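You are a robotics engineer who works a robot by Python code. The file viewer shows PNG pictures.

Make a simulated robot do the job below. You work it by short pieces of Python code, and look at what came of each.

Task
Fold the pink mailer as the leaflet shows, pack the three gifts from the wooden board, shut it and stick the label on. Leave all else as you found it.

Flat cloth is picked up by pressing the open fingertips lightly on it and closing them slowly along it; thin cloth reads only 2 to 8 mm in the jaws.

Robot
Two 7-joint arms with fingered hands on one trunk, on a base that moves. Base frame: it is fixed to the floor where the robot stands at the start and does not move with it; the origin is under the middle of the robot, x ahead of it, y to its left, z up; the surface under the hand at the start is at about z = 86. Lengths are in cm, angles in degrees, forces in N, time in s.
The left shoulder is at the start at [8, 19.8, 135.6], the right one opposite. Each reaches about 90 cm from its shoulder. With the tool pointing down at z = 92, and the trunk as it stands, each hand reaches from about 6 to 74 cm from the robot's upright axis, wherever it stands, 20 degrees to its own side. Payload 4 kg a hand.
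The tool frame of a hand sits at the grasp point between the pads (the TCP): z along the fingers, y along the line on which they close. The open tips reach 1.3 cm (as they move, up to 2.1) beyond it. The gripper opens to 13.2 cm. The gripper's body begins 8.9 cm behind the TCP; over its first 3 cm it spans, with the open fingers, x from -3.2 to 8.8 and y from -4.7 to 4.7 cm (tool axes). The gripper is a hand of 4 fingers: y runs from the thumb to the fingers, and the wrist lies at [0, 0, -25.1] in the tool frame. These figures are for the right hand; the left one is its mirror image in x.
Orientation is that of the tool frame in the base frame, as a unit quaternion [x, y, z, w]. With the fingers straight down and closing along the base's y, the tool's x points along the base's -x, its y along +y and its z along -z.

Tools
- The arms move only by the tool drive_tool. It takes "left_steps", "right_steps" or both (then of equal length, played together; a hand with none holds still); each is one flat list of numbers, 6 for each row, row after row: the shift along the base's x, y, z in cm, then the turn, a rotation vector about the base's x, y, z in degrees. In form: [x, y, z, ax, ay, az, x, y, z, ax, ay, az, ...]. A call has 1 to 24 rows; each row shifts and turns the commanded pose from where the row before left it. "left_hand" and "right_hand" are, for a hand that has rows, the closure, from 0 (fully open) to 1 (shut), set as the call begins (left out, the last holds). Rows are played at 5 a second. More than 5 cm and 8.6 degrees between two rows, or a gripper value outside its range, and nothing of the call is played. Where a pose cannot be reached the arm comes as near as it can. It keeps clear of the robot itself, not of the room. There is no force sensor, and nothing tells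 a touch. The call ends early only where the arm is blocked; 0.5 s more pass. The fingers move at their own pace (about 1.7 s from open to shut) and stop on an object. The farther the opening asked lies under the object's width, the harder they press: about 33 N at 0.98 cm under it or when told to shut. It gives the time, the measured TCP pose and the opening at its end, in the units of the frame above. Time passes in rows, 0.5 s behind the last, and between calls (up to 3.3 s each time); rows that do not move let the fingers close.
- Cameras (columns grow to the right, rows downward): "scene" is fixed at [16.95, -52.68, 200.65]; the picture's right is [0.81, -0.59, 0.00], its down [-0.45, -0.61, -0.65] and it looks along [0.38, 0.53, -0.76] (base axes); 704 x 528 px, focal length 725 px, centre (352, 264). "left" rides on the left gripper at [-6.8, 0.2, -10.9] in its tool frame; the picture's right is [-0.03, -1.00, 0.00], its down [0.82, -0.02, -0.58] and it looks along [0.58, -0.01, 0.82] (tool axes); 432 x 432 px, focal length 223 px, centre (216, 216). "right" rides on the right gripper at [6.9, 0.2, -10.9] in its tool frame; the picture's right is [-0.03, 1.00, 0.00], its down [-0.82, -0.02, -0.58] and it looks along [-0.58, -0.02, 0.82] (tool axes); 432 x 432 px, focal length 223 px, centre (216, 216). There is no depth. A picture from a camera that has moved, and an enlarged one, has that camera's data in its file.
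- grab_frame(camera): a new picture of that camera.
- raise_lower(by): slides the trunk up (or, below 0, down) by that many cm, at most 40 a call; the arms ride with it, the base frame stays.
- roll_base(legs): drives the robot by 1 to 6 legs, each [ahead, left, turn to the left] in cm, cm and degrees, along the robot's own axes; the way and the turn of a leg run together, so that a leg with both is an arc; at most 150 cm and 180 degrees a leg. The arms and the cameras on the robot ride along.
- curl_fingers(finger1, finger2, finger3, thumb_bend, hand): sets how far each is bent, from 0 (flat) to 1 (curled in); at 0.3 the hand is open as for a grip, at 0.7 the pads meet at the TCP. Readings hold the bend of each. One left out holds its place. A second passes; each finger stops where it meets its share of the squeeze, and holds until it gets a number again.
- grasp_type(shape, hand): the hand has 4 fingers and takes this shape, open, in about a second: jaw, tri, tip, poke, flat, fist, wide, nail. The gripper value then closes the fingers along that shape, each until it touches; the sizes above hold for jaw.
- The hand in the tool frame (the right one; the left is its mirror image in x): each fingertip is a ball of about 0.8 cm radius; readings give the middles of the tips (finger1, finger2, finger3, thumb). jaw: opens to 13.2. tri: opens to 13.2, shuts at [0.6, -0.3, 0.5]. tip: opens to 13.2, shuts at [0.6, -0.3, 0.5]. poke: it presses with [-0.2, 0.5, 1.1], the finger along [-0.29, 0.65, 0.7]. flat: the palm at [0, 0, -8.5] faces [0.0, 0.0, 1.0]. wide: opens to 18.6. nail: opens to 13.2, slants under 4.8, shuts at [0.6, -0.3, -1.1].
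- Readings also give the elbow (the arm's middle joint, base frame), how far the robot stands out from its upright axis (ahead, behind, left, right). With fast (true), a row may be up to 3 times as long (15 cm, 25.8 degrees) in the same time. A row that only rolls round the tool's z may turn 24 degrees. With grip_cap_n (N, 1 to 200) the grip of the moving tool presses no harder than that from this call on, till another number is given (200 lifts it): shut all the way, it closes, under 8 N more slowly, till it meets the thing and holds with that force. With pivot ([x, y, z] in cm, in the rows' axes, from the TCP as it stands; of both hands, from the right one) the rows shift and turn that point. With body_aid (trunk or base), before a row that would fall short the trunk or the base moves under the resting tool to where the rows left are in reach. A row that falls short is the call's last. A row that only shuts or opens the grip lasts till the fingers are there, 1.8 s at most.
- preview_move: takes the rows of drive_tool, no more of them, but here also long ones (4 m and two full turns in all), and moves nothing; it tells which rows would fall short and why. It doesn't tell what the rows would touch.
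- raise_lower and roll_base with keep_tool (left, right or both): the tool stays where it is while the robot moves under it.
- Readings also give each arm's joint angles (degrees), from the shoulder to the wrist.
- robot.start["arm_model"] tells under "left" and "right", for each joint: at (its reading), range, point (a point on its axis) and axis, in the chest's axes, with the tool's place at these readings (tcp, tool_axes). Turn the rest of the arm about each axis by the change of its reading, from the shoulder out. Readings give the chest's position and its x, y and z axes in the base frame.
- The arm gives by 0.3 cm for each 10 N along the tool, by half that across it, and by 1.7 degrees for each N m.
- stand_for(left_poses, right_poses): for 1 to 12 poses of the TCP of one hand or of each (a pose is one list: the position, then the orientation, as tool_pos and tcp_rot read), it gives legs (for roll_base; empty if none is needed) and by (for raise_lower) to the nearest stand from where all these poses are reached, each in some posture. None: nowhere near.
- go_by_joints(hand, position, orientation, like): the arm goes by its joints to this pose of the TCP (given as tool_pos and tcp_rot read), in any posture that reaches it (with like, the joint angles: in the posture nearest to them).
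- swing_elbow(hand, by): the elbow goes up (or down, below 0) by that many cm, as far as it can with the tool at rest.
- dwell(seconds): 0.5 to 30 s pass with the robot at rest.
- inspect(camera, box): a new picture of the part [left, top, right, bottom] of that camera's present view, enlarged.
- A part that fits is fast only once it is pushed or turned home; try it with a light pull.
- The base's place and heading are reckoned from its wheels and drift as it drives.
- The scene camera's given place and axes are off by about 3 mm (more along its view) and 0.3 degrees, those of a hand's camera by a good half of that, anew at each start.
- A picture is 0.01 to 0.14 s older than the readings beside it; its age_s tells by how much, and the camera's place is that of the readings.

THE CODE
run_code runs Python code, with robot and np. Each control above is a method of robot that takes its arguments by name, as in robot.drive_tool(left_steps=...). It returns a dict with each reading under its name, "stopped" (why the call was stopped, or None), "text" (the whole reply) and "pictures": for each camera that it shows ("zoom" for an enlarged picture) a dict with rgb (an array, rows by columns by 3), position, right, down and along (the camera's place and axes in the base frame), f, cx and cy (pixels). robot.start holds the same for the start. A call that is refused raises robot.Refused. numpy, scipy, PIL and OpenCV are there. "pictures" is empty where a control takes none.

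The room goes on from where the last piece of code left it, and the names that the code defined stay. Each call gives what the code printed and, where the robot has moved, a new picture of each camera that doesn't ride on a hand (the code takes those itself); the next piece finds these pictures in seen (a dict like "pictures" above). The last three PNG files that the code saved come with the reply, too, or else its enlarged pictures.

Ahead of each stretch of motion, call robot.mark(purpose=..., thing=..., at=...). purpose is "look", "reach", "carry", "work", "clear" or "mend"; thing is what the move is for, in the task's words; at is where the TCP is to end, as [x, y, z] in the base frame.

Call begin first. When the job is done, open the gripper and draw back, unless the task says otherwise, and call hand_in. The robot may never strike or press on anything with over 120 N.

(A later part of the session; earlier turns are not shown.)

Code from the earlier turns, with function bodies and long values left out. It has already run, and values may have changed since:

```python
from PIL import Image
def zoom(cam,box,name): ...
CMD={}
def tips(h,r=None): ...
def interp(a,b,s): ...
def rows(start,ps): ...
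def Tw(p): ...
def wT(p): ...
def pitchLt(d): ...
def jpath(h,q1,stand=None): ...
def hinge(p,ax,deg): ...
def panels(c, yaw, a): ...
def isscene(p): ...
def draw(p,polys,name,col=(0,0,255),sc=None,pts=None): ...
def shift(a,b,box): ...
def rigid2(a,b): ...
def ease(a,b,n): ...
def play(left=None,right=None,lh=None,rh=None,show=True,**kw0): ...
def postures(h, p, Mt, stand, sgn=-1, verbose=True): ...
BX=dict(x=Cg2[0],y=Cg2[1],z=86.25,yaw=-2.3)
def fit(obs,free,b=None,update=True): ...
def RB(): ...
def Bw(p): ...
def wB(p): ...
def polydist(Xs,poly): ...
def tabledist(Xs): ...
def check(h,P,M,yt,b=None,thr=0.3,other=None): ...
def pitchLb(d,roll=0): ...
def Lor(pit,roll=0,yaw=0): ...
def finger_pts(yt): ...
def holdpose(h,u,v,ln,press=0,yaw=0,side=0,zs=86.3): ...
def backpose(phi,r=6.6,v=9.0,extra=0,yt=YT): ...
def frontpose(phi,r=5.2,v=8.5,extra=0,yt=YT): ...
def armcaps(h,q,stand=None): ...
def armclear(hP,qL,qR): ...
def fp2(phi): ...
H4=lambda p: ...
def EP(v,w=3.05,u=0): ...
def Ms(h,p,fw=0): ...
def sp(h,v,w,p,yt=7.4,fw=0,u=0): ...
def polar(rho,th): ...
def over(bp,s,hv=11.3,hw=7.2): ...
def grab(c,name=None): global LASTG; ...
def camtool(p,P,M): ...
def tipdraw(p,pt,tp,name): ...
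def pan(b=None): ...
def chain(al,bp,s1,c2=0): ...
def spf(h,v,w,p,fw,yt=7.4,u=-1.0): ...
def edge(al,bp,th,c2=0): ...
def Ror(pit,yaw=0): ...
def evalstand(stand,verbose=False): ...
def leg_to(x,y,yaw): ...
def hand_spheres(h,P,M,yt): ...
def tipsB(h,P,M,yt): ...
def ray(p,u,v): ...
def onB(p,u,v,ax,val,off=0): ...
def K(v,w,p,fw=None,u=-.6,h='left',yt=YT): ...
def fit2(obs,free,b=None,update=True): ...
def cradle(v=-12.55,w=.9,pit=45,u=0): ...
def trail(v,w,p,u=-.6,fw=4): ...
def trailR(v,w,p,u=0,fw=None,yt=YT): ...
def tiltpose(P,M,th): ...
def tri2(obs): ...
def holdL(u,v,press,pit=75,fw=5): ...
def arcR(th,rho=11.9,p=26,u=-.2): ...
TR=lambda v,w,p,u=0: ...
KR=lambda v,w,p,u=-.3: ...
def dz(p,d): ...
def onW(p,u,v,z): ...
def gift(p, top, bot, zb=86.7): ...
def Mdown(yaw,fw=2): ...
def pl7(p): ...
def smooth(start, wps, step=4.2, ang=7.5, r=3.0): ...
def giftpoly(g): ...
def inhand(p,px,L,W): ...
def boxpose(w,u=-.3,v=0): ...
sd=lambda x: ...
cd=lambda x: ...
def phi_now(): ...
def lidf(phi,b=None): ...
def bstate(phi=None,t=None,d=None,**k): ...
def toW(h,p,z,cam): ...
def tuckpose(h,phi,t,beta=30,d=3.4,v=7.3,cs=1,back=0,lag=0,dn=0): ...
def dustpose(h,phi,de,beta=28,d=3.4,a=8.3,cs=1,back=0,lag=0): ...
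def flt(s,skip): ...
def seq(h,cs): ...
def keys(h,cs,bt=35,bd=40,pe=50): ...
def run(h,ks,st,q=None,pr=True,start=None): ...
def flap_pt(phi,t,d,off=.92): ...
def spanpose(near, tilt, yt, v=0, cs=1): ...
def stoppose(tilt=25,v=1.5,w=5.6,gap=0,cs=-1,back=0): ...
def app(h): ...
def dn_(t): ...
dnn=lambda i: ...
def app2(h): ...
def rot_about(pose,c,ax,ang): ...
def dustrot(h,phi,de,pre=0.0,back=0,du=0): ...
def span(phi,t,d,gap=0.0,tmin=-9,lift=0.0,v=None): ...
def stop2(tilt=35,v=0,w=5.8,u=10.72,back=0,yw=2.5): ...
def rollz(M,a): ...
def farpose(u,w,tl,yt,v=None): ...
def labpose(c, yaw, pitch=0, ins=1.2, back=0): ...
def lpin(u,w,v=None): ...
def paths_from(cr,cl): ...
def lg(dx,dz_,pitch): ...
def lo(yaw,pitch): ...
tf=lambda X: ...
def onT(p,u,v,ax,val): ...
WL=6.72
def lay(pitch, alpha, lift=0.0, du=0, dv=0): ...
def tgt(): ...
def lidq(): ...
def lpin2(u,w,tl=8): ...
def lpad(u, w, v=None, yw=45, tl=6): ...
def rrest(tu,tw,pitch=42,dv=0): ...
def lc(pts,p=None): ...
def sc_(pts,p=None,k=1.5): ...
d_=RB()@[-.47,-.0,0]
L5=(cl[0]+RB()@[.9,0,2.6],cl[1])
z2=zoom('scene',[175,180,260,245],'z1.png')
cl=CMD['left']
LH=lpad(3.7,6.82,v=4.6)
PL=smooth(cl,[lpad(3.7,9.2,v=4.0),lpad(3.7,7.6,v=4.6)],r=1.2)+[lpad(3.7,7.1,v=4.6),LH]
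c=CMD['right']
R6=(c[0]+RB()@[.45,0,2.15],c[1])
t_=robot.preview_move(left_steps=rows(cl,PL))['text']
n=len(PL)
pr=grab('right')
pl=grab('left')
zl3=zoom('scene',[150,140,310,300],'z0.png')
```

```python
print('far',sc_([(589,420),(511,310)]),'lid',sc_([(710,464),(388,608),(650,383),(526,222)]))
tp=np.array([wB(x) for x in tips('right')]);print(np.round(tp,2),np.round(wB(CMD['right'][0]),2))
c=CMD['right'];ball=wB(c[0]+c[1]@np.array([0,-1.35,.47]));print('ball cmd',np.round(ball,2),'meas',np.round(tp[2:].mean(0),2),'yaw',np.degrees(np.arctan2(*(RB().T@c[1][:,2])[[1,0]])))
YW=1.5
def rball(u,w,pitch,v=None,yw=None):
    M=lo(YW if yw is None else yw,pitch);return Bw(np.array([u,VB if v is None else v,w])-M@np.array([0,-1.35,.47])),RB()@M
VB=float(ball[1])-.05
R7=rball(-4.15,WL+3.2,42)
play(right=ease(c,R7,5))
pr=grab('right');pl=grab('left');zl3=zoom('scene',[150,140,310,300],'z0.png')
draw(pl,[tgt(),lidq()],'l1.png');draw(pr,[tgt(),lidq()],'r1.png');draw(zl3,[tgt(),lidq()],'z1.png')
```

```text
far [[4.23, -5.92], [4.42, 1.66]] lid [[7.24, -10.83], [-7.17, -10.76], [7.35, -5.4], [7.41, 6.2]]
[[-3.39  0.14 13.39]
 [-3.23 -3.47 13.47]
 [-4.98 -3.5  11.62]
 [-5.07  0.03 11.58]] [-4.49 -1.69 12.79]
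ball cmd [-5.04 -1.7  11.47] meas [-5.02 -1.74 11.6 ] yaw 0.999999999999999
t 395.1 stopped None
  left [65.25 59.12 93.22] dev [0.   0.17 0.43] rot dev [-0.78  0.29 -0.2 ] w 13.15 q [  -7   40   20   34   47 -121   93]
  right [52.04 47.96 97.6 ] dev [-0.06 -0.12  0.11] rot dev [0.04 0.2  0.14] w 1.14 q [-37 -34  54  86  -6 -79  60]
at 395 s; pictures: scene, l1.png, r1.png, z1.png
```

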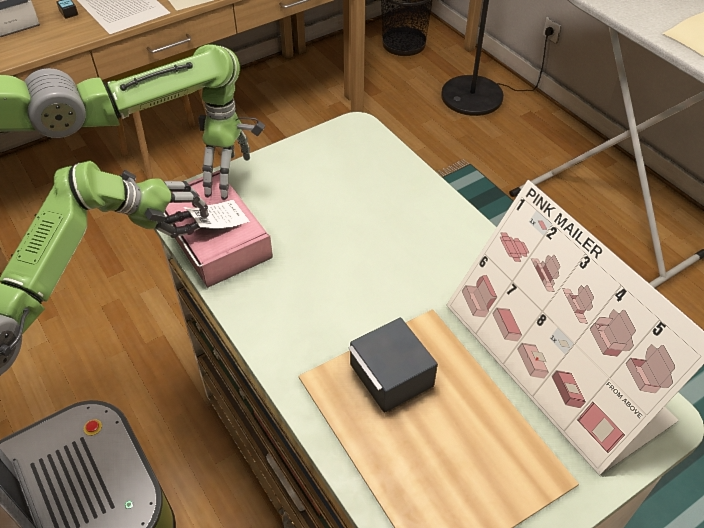

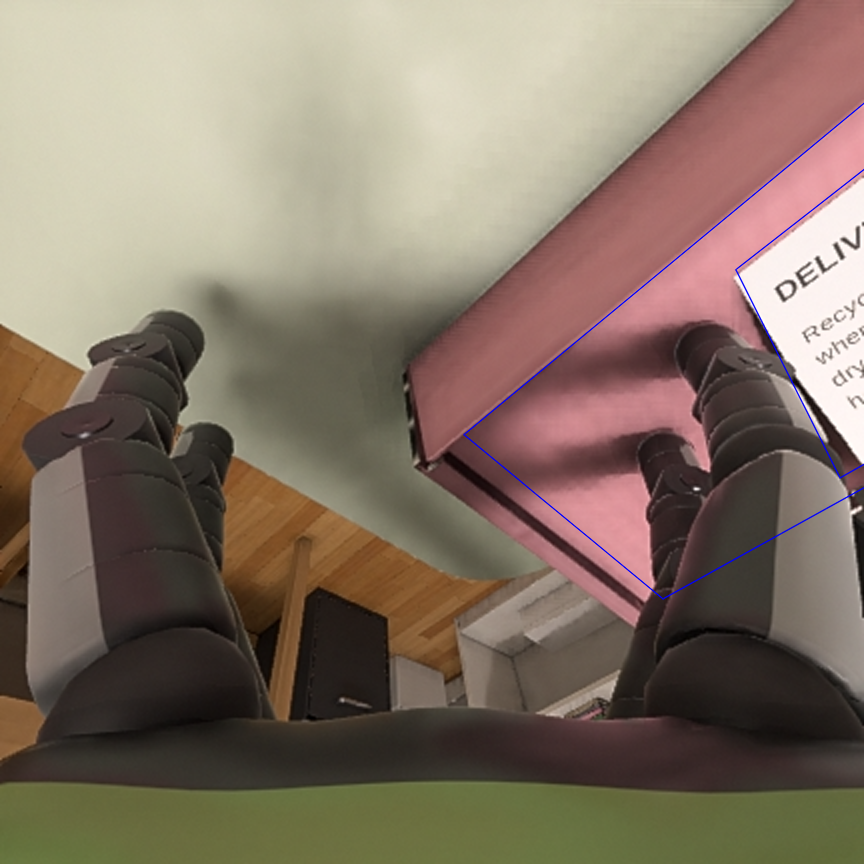

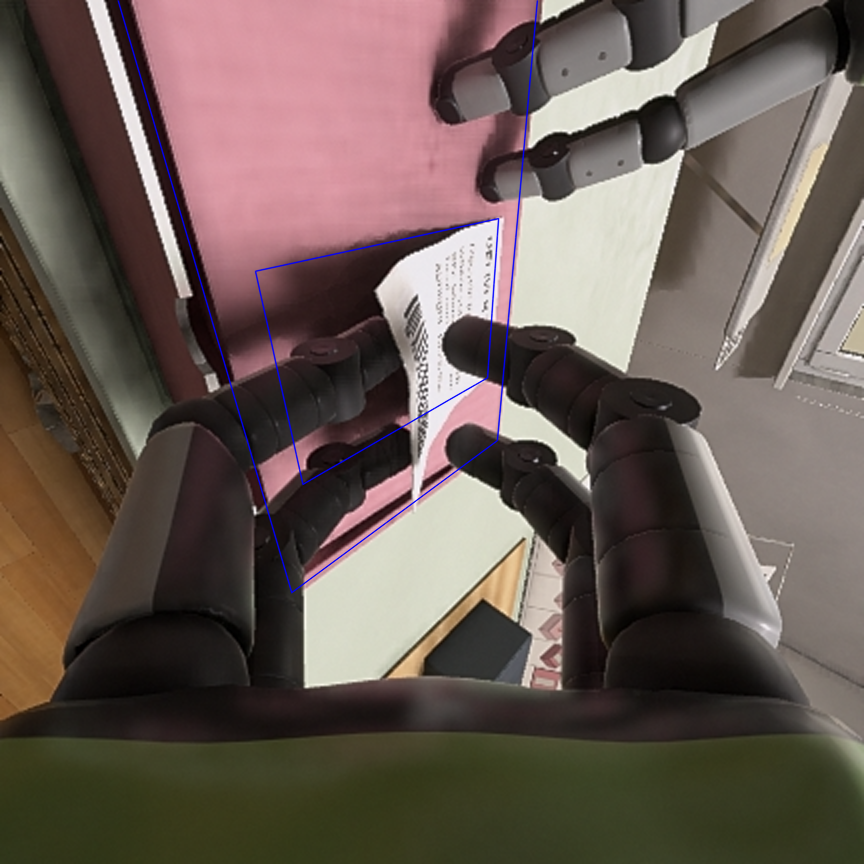

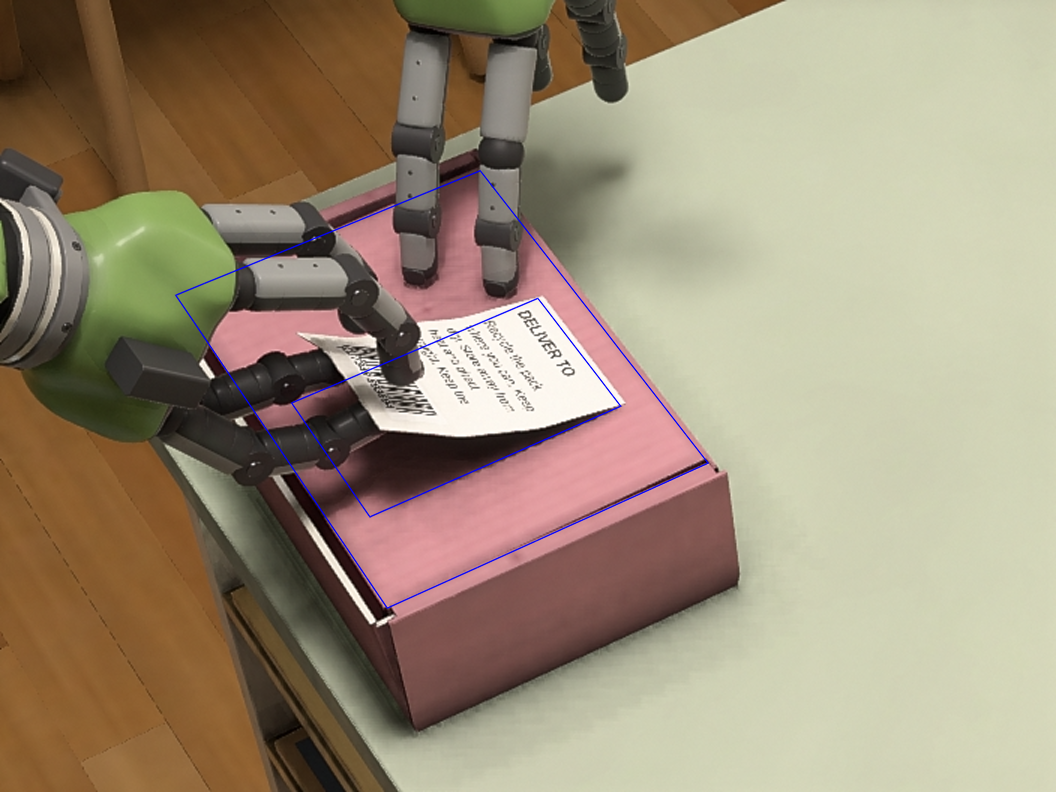

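```python
c=CMD['right'];cl=CMD['left']
R8=rball(-4.42,WL+1.6,48)
PR=[rball(-4.25,WL+2.9,42.5),rball(-4.38,WL+2.4,44.5),rball(-4.42,WL+1.9,47),R8]
VLf=-2.0
L6=lpad(3.7,8.6,yw=30)
PL=smooth(cl,[dz(cl,2.3),(dz(L6,.6)[0]+RB()@[0,1.0,0],L6[1]),L6],r=1.2)
print(len(PL),'|',check('right',*R8,1.3,thr=1.0),'|',check('left',*lpad(.9,7.2,yw=30),7.4,thr=1.0,other=('right',*R8,1.3)))
t_=robot.preview_move(left_steps=rows(cl,PL+[lpad(3.7,6.5,yw=30),lpad(.9,6.5,yw=30)]))['text'];print(t_);assert 'every row is in reach' in t_
robot.mark(purpose='mend',thing='label, lay it on its spot again',at=[float(x) for x in R8[0]])
play(left=PL,right=PR+[R8]*(len(PL)-4))
pr=grab('right');pl=grab('left');zl3=zoom('scene',[150,140,310,300],'z0.png')
draw(pl,[tgt(),lidq()],'l1.png');draw(pr,[tgt(),lidq()],'r1.png');draw(zl3,[tgt(),lidq()],'z1.png')
print(np.round([wB(x) for x in tips('left')],2),np.round([wB(x) for x in tips('right')],2))
```

```text
5 | fc-_shaft/lid 1.0, fc-_tip/lid 0.9, fo-_shaft/lid 1.0, fo-_tip/lid 0.9, fo-_shaft/t 1.0 | fo-_shaft/lid 0.5, fo-_tip/lid -0.3, fc-_shaft/lid 0.4, fc-_tip/lid -0.3, fo-_shaft/other 0.4
every row is in reach
left fingertips at the last pose, as now bent (base frame): [[70.4, 52.6, 91.3], [68.8, 55.9, 91.3], [55.7, 49.2, 92.8], [57.3, 46.0, 92.8]]
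t 396.5 stopped None
  left [65.91 50.76 94.72] dev [-0.07 -0.    0.15] rot dev [-0.13 -0.12 -0.26] w 13.16 q [ -15   54   10   26   42 -114   82]
  right [52.02 47.92 96.01] dev [ 0.06 -0.17  0.19] rot dev [ 0.14 -0.02  0.13] w 1.15 q [-35 -32  55  82   1 -84  59]
[[17.15  3.67  7.25]
 [15.51  6.9   7.26]
 [ 2.71 -0.46  8.59]
 [ 4.62 -3.67  8.66]] [[-2.54 -0.07 10.12]
 [-2.35 -3.69 10.18]
 [-4.27 -3.73  8.52]
 [-4.39 -0.2   8.48]]
at 397 s; pictures: scene, l1.png, r1.png, z1.png
```

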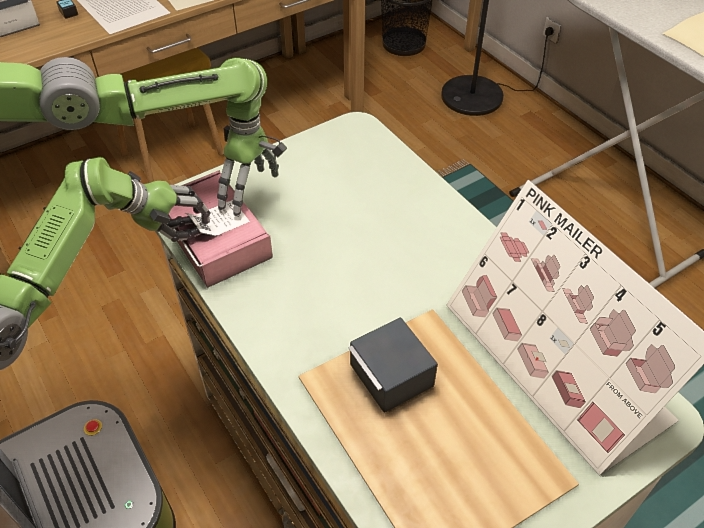

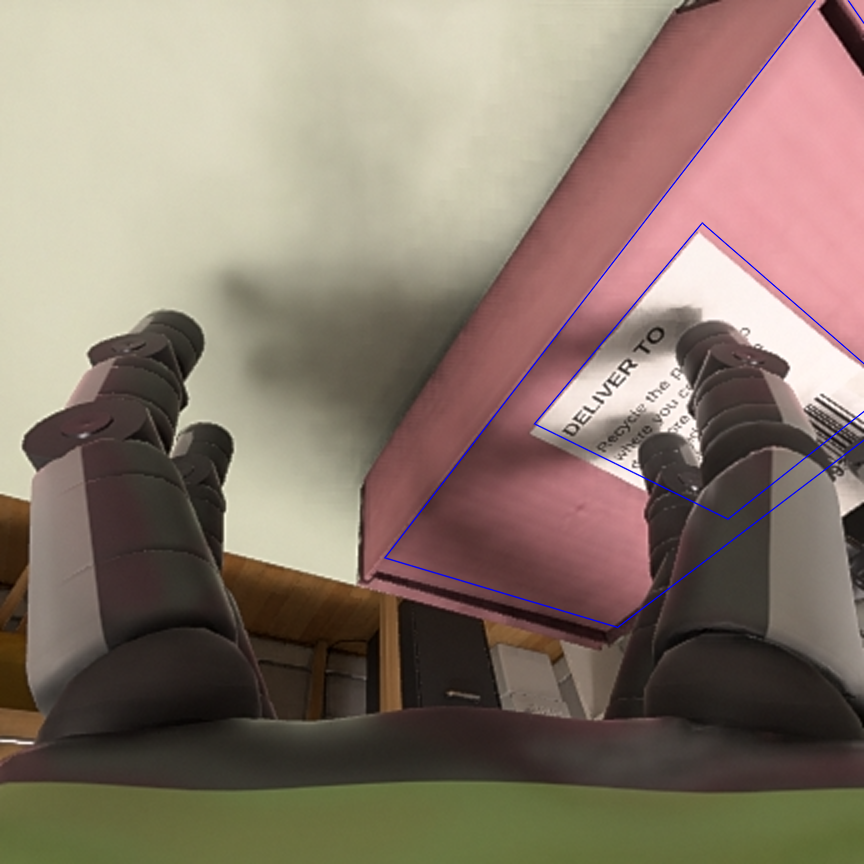

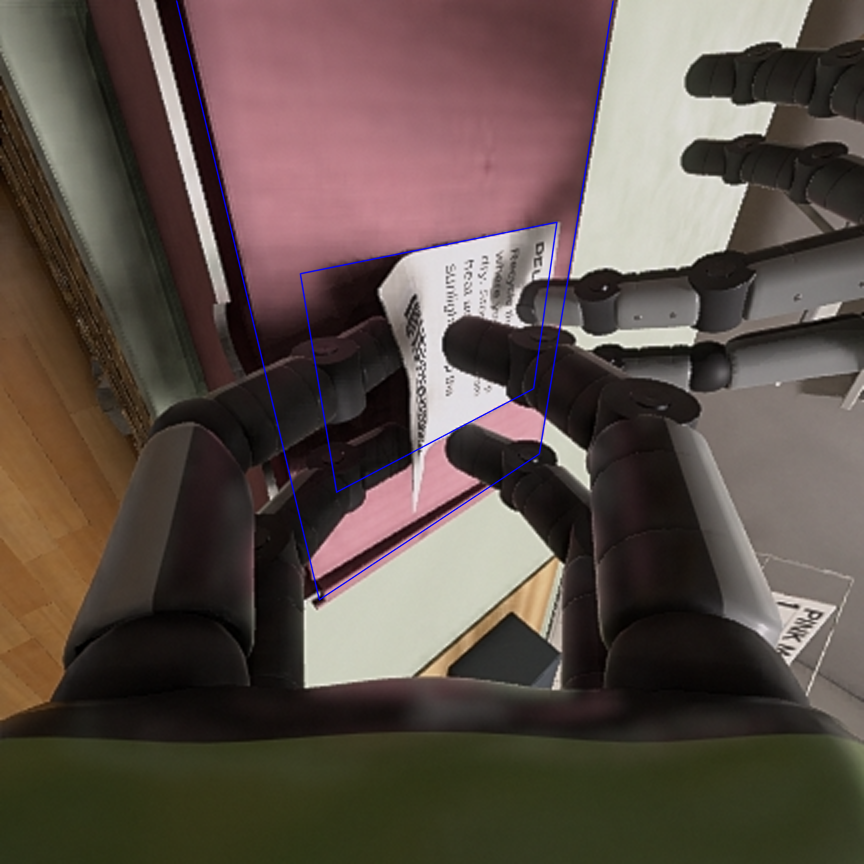

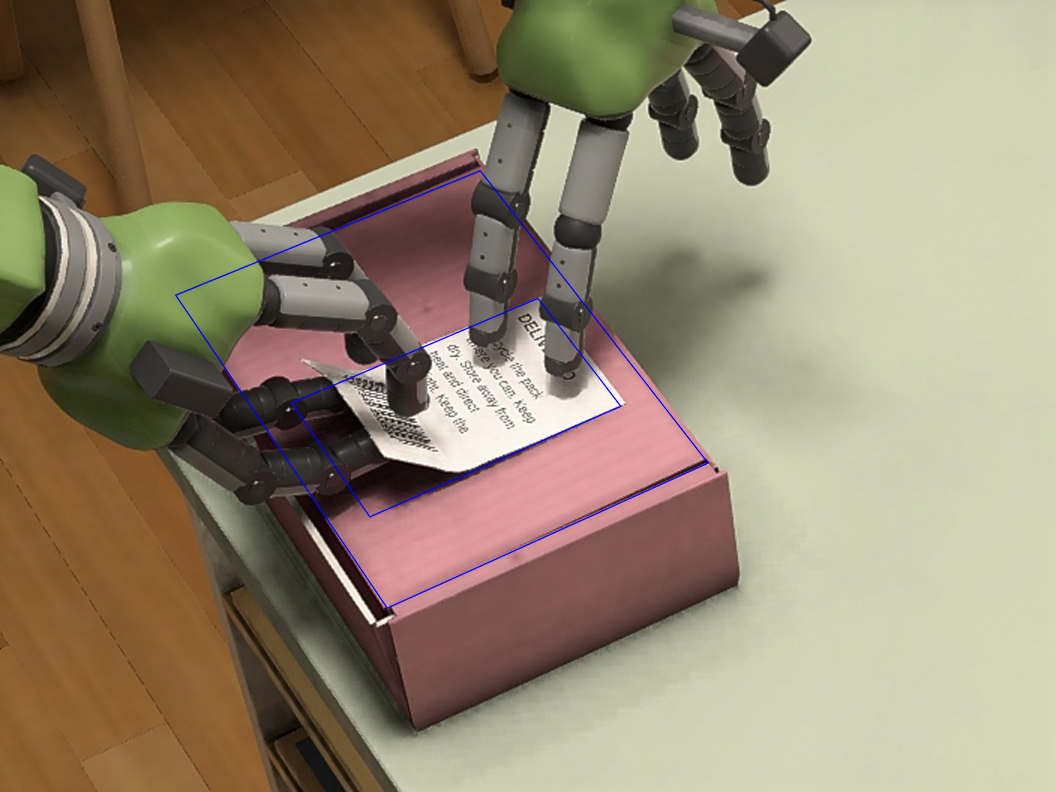

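```python
VLf=-1.85
lp=lambda u,w:lpad(u,w,yw=30)
robot.mark(purpose='work',thing='label, press it on',at=[float(x) for x in lp(.6,6.4)[0]])
play(left=[lp(3.7,7.7),lp(3.7,7.0),lp(3.7,6.55),lp(3.7,6.35),lp(3.7,6.35),lp(3.7,6.35)])
print(np.round([wB(x) for x in tips('left')],2))
PL=[lp(3.7,7.3),lp(3.3,8.5),lp(1.8,9.0),lp(.75,8.5),lp(.6,7.6),lp(.6,6.9),lp(.6,6.5),lp(.6,6.3),lp(.6,6.3),lp(.6,6.3)]
t_=robot.preview_move(left_steps=rows(CMD['left'],PL))['text'];assert 'every row is in reach' in t_,t_
play(left=PL)
pr=grab('right');pl=grab('left');zl3=zoom('scene',[150,140,310,300],'z0.png')
draw(pl,[tgt(),lidq()],'l1.png');draw(pr,[tgt(),lidq()],'r1.png');draw(zl3,[tgt(),lidq()],'z1.png')
print(np.round([wB(x) for x in tips('left')],2))
```

```text
t 398.2 stopped None
  left [66.04 50.98 93.19] dev [0.05 0.07 0.87] rot dev [-1.15  0.64 -0.19] w 13.07 q [ -15   60    2   22   40 -107   78]
  right [51.99 47.95 96.02] dev [ 0.03 -0.14  0.2 ] rot dev [ 0.14 -0.02  0.13] w 1.15 q [-35 -31  55  82   1 -84  59]
[[17.25  3.89  5.59]
 [15.6   7.1   5.57]
 [ 2.74 -0.29  7.34]
 [ 4.61 -3.5   7.52]]
t 400.7 stopped None
  left [62.97 51.13 93.  ] dev [0.08 0.05 0.73] rot dev [-1.04  0.83 -0.46] w 13.19 q [ -15   42   18   33   47 -120   86]
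  right [51.93 48.05 95.96] dev [-0.03 -0.04  0.14] rot dev [ 0.14 -0.02  0.13] w 1.18 q [-35 -31  55  82   1 -84  59]
[[14.18  3.84  5.38]
 [12.55  7.06  5.37]
 [-0.42 -0.35  7.2 ]
 [ 1.4  -3.29  7.2 ]]
at 401 s; pictures: scene, l1.png, r1.png, z1.png
```

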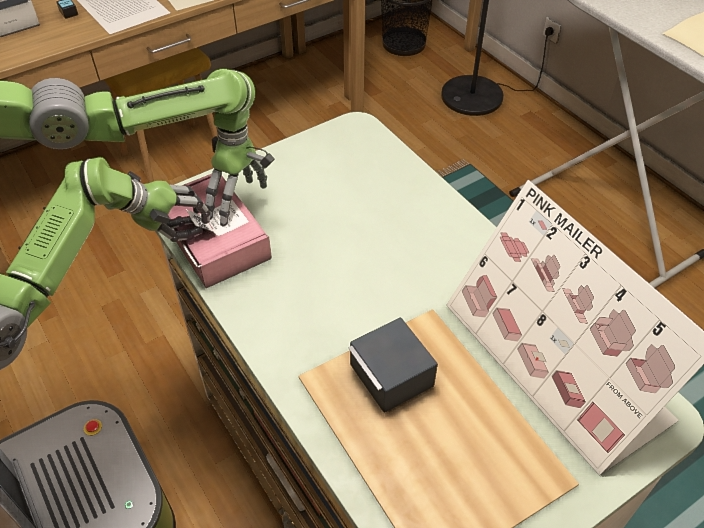

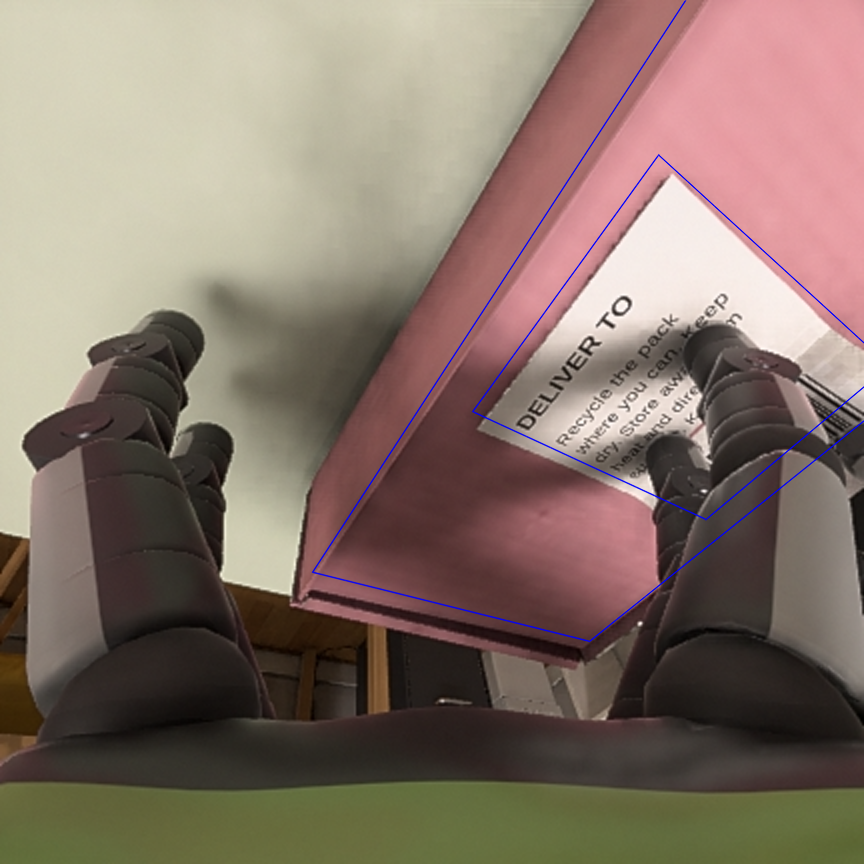

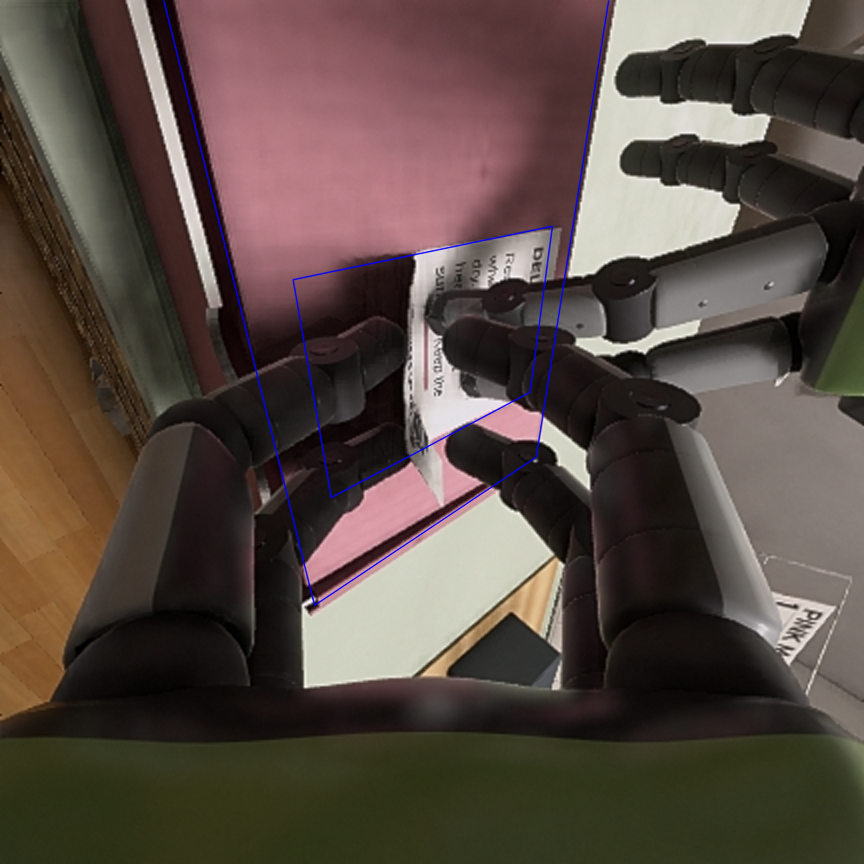

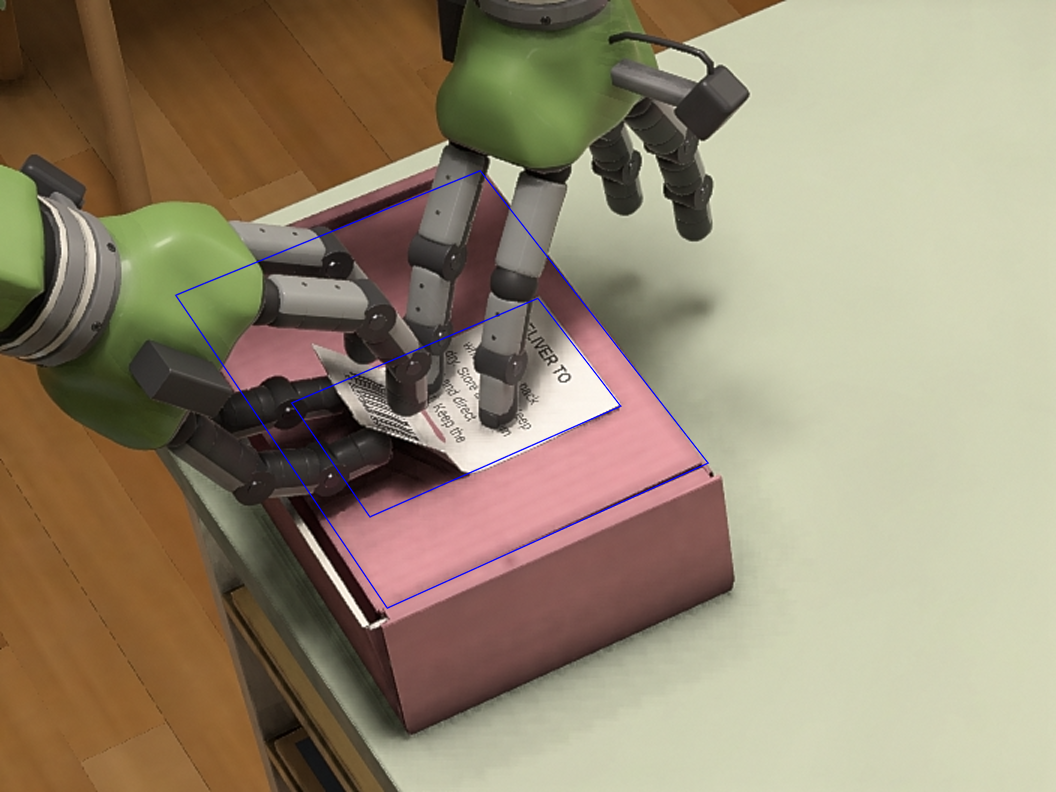

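```python
z2=zoom('scene',[175,185,250,245],'z1.png');z1=zoom('right',[160,120,250,260],'z0.png')
Image.fromarray(z1['rgb']).resize((864,864),Image.BICUBIC).point(lambda x:int(255*(x/255)**.55)).save('z0.png')
print('far',sc_([(619,408),(535,303)]),'k1',sc_([(467,473)]),'lid',sc_([(704,467),(381,612),(644,386)]))
print('left cam',lc([(671,174),(478,428),(826,331)]),'lid',lc([(306,597),(560,215),(700,5)]))
```

```text
far [[5.59, -5.98], [5.47, 1.48]] k1 [[-1.33, -5.88]] lid [[6.95, -10.84], [-7.5, -10.8], [7.06, -5.42]]
left cam [[5.15, -5.82], [5.22, 2.1], [-2.41, -5.52]] lid [[6.86, 11.72], [6.9, -3.83], [6.9, -8.09]]
at 401 s; pictures: z1.png, z0.png
```

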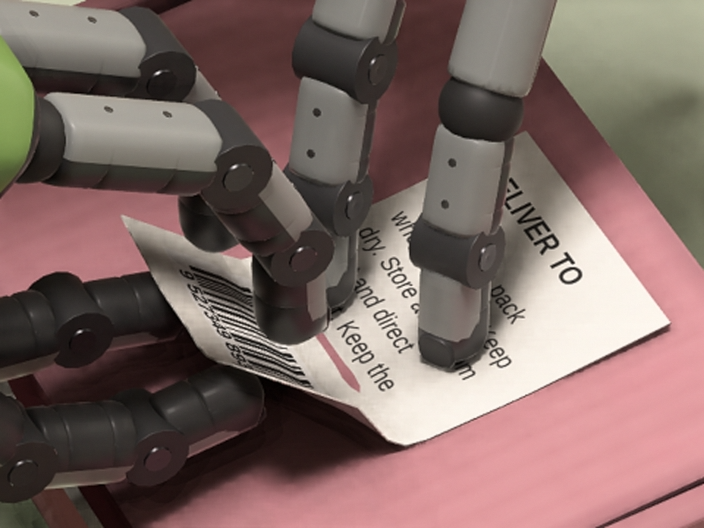

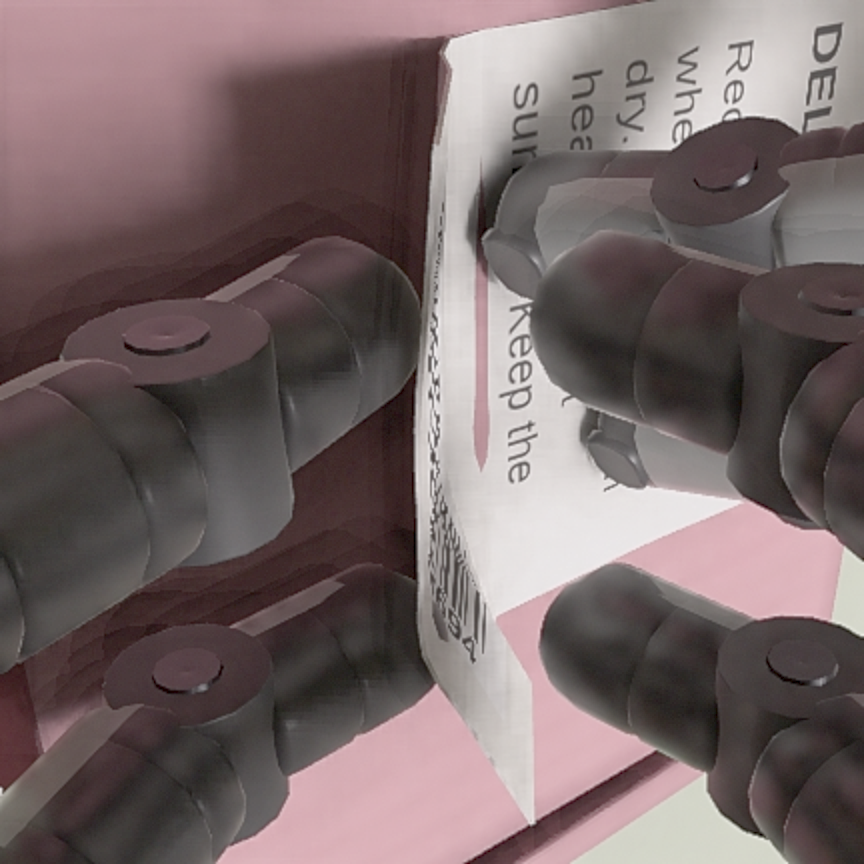

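```python
c=CMD['right'];R9=(c[0]+RB()@[-.65,0,.3],c[1])
robot.mark(purpose='clear',thing='label',at=[float(x) for x in R9[0]])
play(right=[(c[0]+RB()@[-.1,0,.25],c[1]),R9,R9],rh=.78)
pr=grab('right');pl=grab('left');zl3=zoom('scene',[150,140,310,300],'z0.png')
z1=zoom('right',[150,110,270,260],'z0.png');Image.fromarray(z1['rgb']).resize((864,864),Image.BICUBIC).point(lambda x:int(255*(x/255)**.55)).save('z0.png')
draw(pl,[tgt(),lidq()],'l1.png');draw(zl3,[tgt(),lidq()],'z1.png')
print(np.round([wB(x) for x in tips('left')],2),np.round([wB(x) for x in tips('right')],2))
```

```text
t 401.8 stopped None
  left [62.8  51.13 93.03] dev [-0.09  0.05  0.76] rot dev [-1.02  1.09 -0.47] w 13.19 q [ -15   42   18   33   47 -121   86]
  right [51.59 48.1  96.17] dev [ 0.28 -0.03  0.05] rot dev [ 0.19 -0.28  0.23] w 2.91 q [-36 -32  55  83   1 -84  59]
[[14.    3.83  5.38]
 [12.37  7.05  5.37]
 [-0.51 -0.24  7.32]
 [ 1.24 -3.3   7.26]] [[-2.16  0.1  11.  ]
 [-2.03 -3.48 11.02]
 [-5.39 -3.56  7.83]
 [-5.55  0.06  8.  ]]
at 402 s; pictures: scene, z0.png, l1.png, z1.png
```

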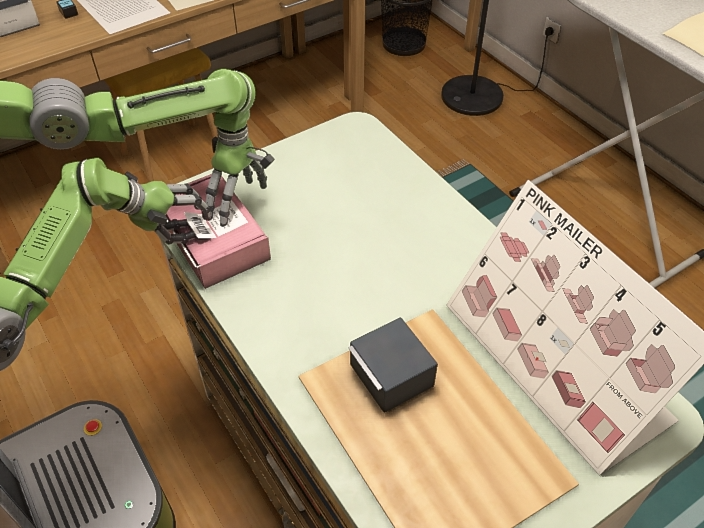

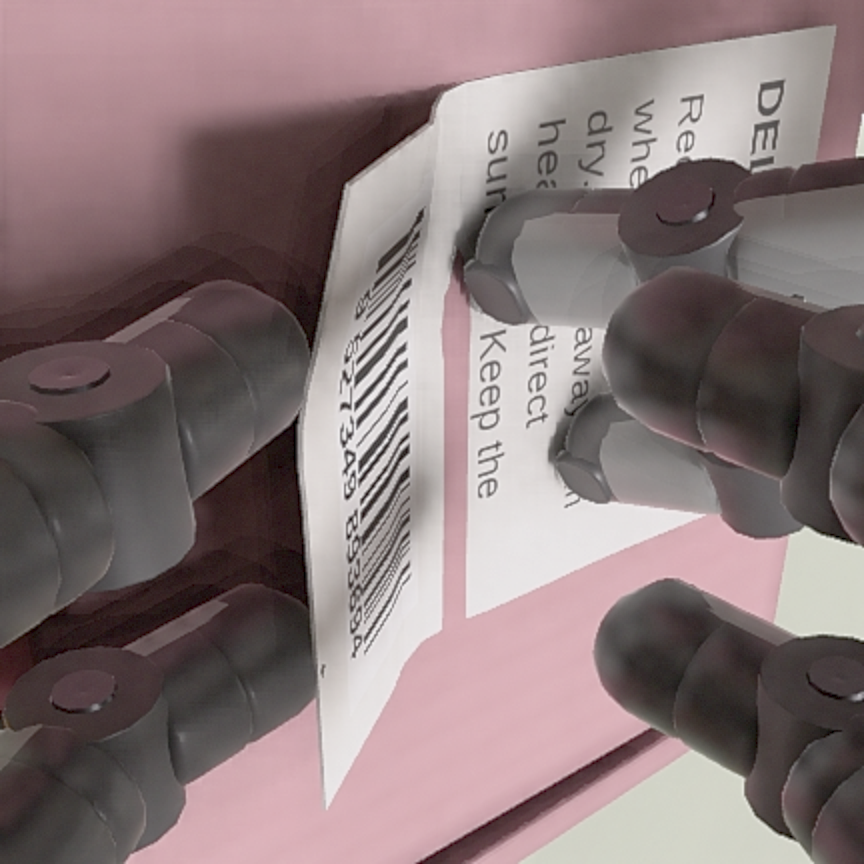

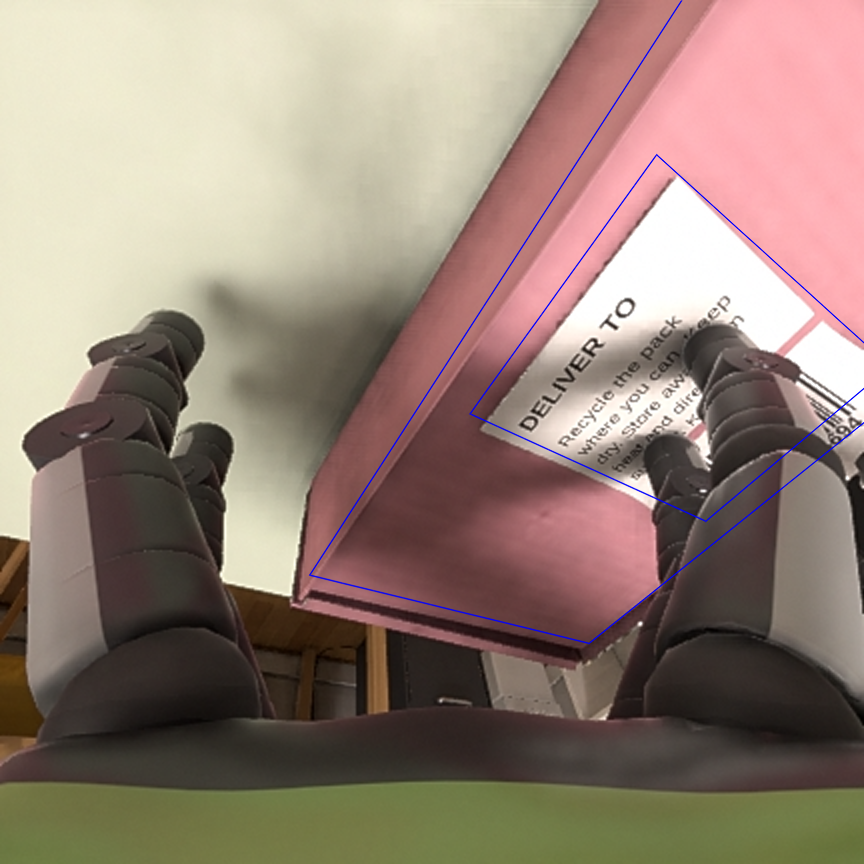

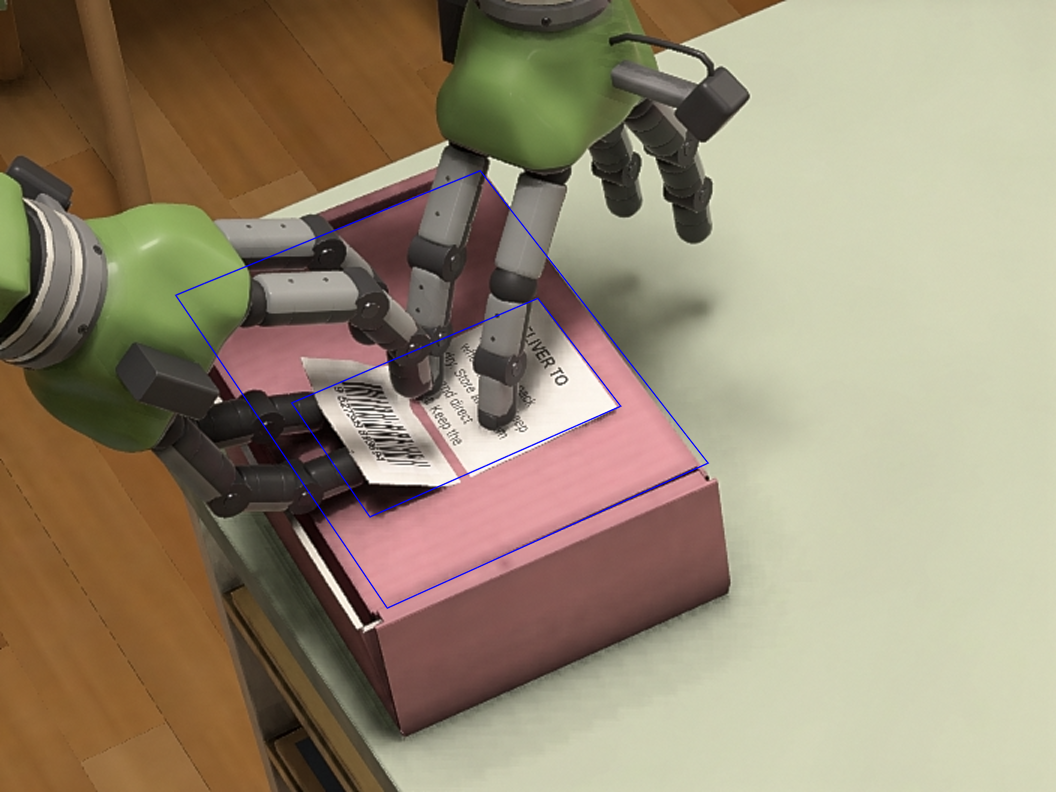

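```python
c=CMD['right'];R10=(c[0]+RB()@[-2.0,0,.55],c[1])
robot.mark(purpose='clear',thing='label',at=[float(x) for x in R10[0]])
play(right=[(c[0]+RB()@[-.5,0,.15],c[1]),(c[0]+RB()@[-1.1,0,.3],c[1]),(c[0]+RB()@[-1.7,0,.45],c[1]),R10])
pr=grab('right');pl=grab('left');zl3=zoom('scene',[150,140,310,300],'z0.png')
z1=zoom('right',[150,110,270,260],'z0.png');Image.fromarray(z1['rgb']).resize((864,864),Image.BICUBIC).point(lambda x:int(255*(x/255)**.55)).save('z0.png')
draw(pl,[tgt(),lidq()],'l1.png');draw(zl3,[tgt(),lidq()],'z1.png')
print(np.round([wB(x) for x in tips('left')],2),np.round([wB(x) for x in tips('right')],2))
```

```text
t 403.7 stopped None
  left [62.67 51.17 93.04] dev [-0.22  0.09  0.77] rot dev [-1.12  1.15 -0.46] w 13.15 q [ -15   42   17   33   47 -120   86]
  right [49.3  48.11 96.88] dev [-0.01 -0.13  0.21] rot dev [ 0.14 -0.02  0.13] w 2.88 q [-38 -36  57  86   0 -86  62]
[[13.87  3.86  5.38]
 [12.24  7.08  5.37]
 [-0.54 -0.14  7.23]
 [ 1.24 -3.31  7.25]] [[-4.44 -0.02 11.7 ]
 [-4.31 -3.65 11.75]
 [-7.73 -3.71  8.69]
 [-7.84 -0.05  8.71]]
at 404 s; pictures: scene, z0.png, l1.png, z1.png
```

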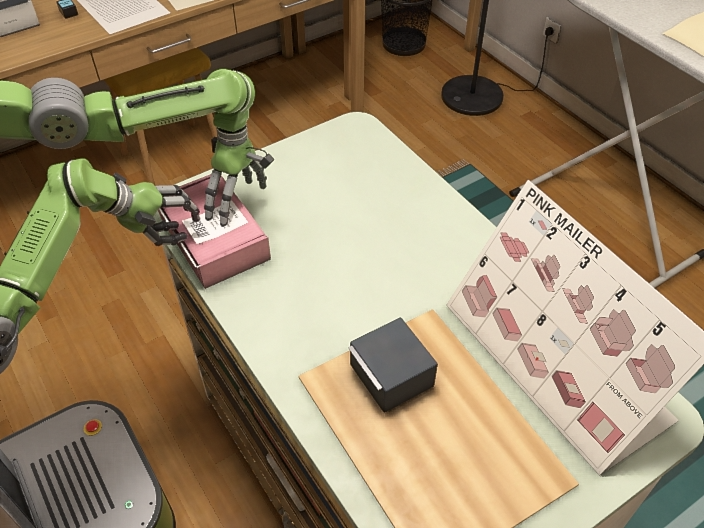

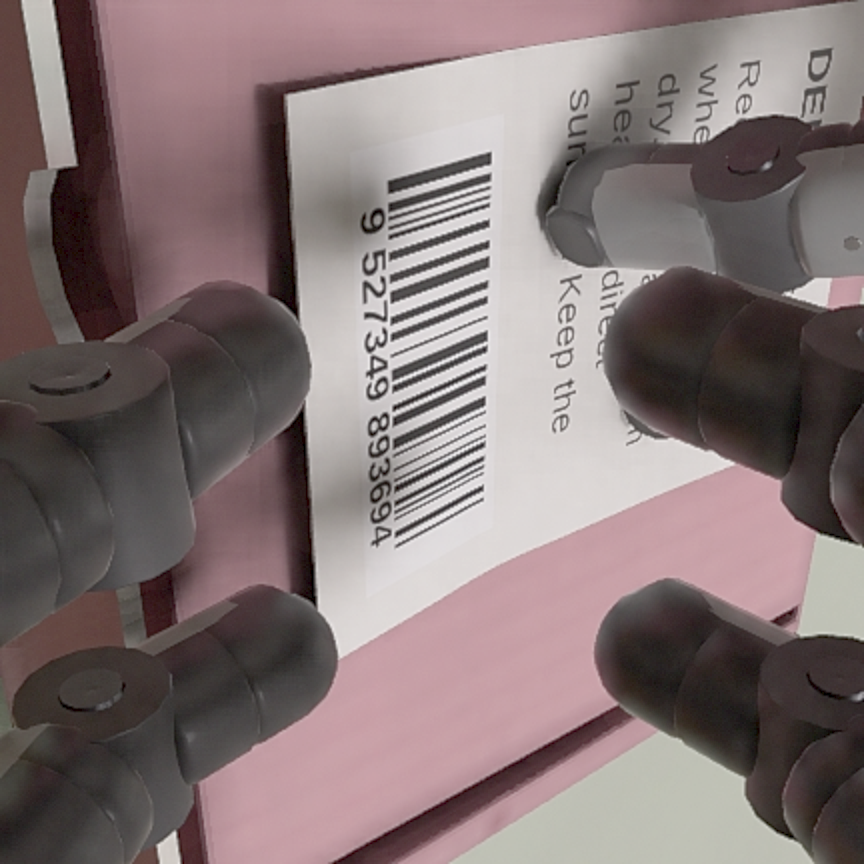

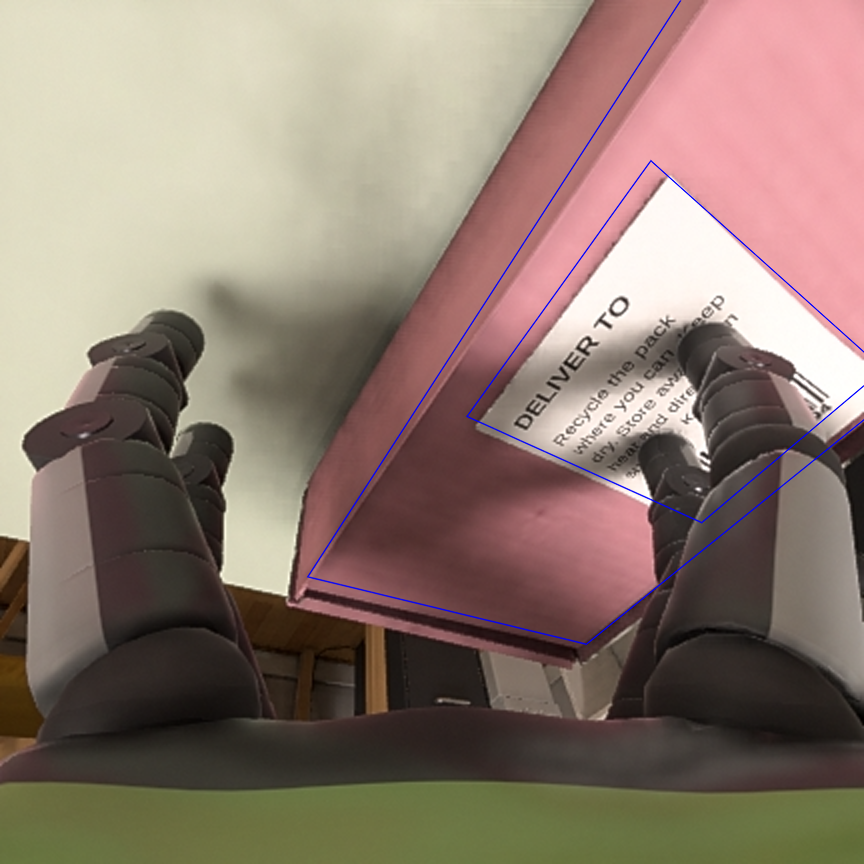

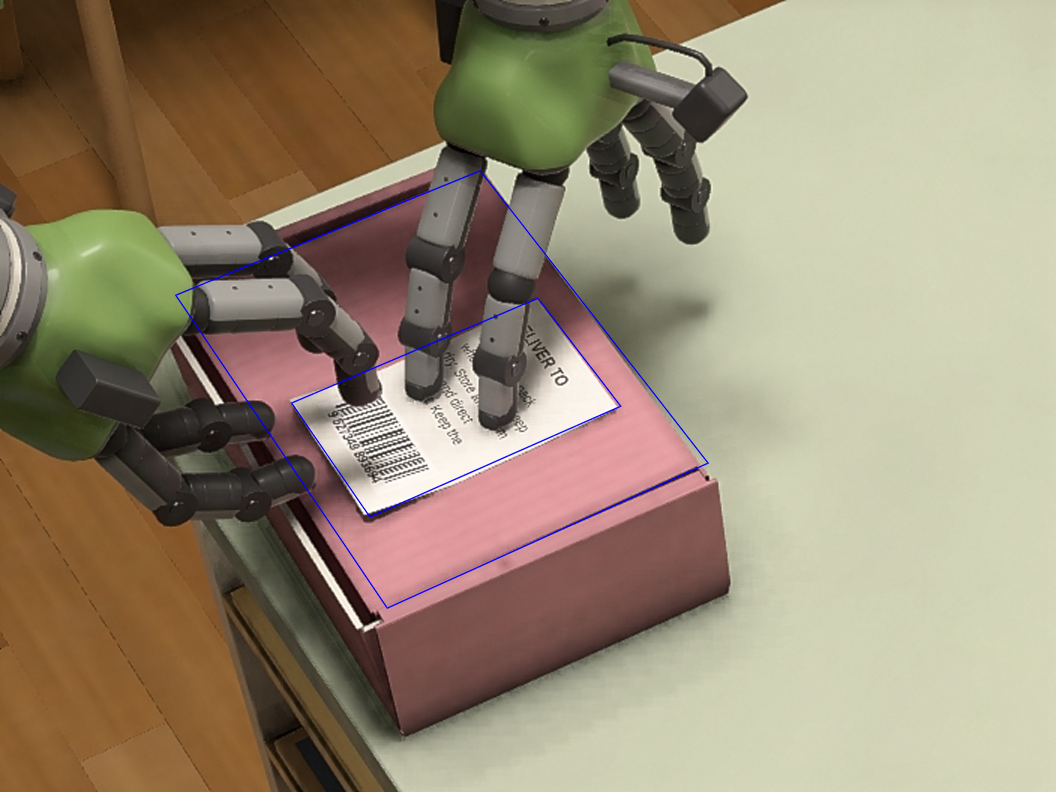

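```python
c=CMD['right'];cl=CMD['left']
RE=(np.array([53.5,27.0,105.5]),lo(-3,58))
PR=smooth(c,[(Bw([-8.3,-6.5,14.2]),interp(c,RE,.25)[1]),RE],r=2.5)
PL=[lp(.6,7.0),lp(.5,8.0),lp(0,8.9),lp(-1.4,9.3),lp(-3.2,9.2),lp(-4.15,8.6),lp(-4.25,7.7),lp(-4.25,7.0),lp(-4.25,6.5),lp(-4.25,6.25),lp(-4.25,6.25),lp(-4.25,6.25)]
print(len(PR),len(PL))
for i,p in enumerate(PL):
    r_=PR[min(i,len(PR)-1)];o=flt(check('left',*p,7.4,thr=1.0,other=('right',*r_,2.3)),['/lid']);o2=check('right',*r_,2.3,thr=.8)
    if o or o2:print(i,o,'|',o2)
t_=robot.preview_move(left_steps=rows(cl,PL),right_steps=rows(c,PR+[RE]*(len(PL)-len(PR))))['text'];print(t_);assert 'every row is in reach' in t_
print(np.round([x for x in tipsB('left',*PL[-1],7.4)],2))
```

```text
8 12
4 fo+_tip/b 0.6 | 
5 fo+_shaft/b 0.2, fo+_tip/b -0.5 | 
6 fo+_shaft/b -0.7, fo+_tip/b -0.8, fc+_shaft/b 1.0 | 
7 fo+_shaft/b -0.8, fo+_tip/b -0.8, fc+_shaft/b 0.9, fo-_tip/t 0.9 | 
8 fo+_shaft/b -0.9, fo+_tip/b -0.8, fc+_shaft/b 0.9, fo-_tip/t 0.8 | 
9 fo+_shaft/b -0.9, fo+_tip/b -0.8, fc+_shaft/b 0.8, fo-_tip/t 0.8 | 
10 fo+_shaft/b -0.9, fo+_tip/b -0.8, fc+_shaft/b 0.8, fo-_tip/t 0.8 | 
11 fo+_shaft/b -0.9, fo+_tip/b -0.8, fc+_shaft/b 0.8, fo-_tip/t 0.8 | 
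every row is in reach
left fingertips at the last pose, as now bent (base frame): [[65.2, 53.0, 91.0], [63.7, 56.3, 91.0], [50.6, 49.7, 92.6], [52.2, 46.4, 92.6]]
right fingertips at the last pose, as now bent (base frame): [[55.7, 28.5, 106.4], [55.6, 24.9, 106.4], [51.7, 25.2, 104.0], [51.9, 28.7, 104.0]]
[[ 7.6   7.07  4.7 ]
 [-5.15 -0.29  6.25]
 [ 9.4   3.95  4.7 ]
 [-3.35 -3.41  6.25]]
at 404 s; pictures: scene
```

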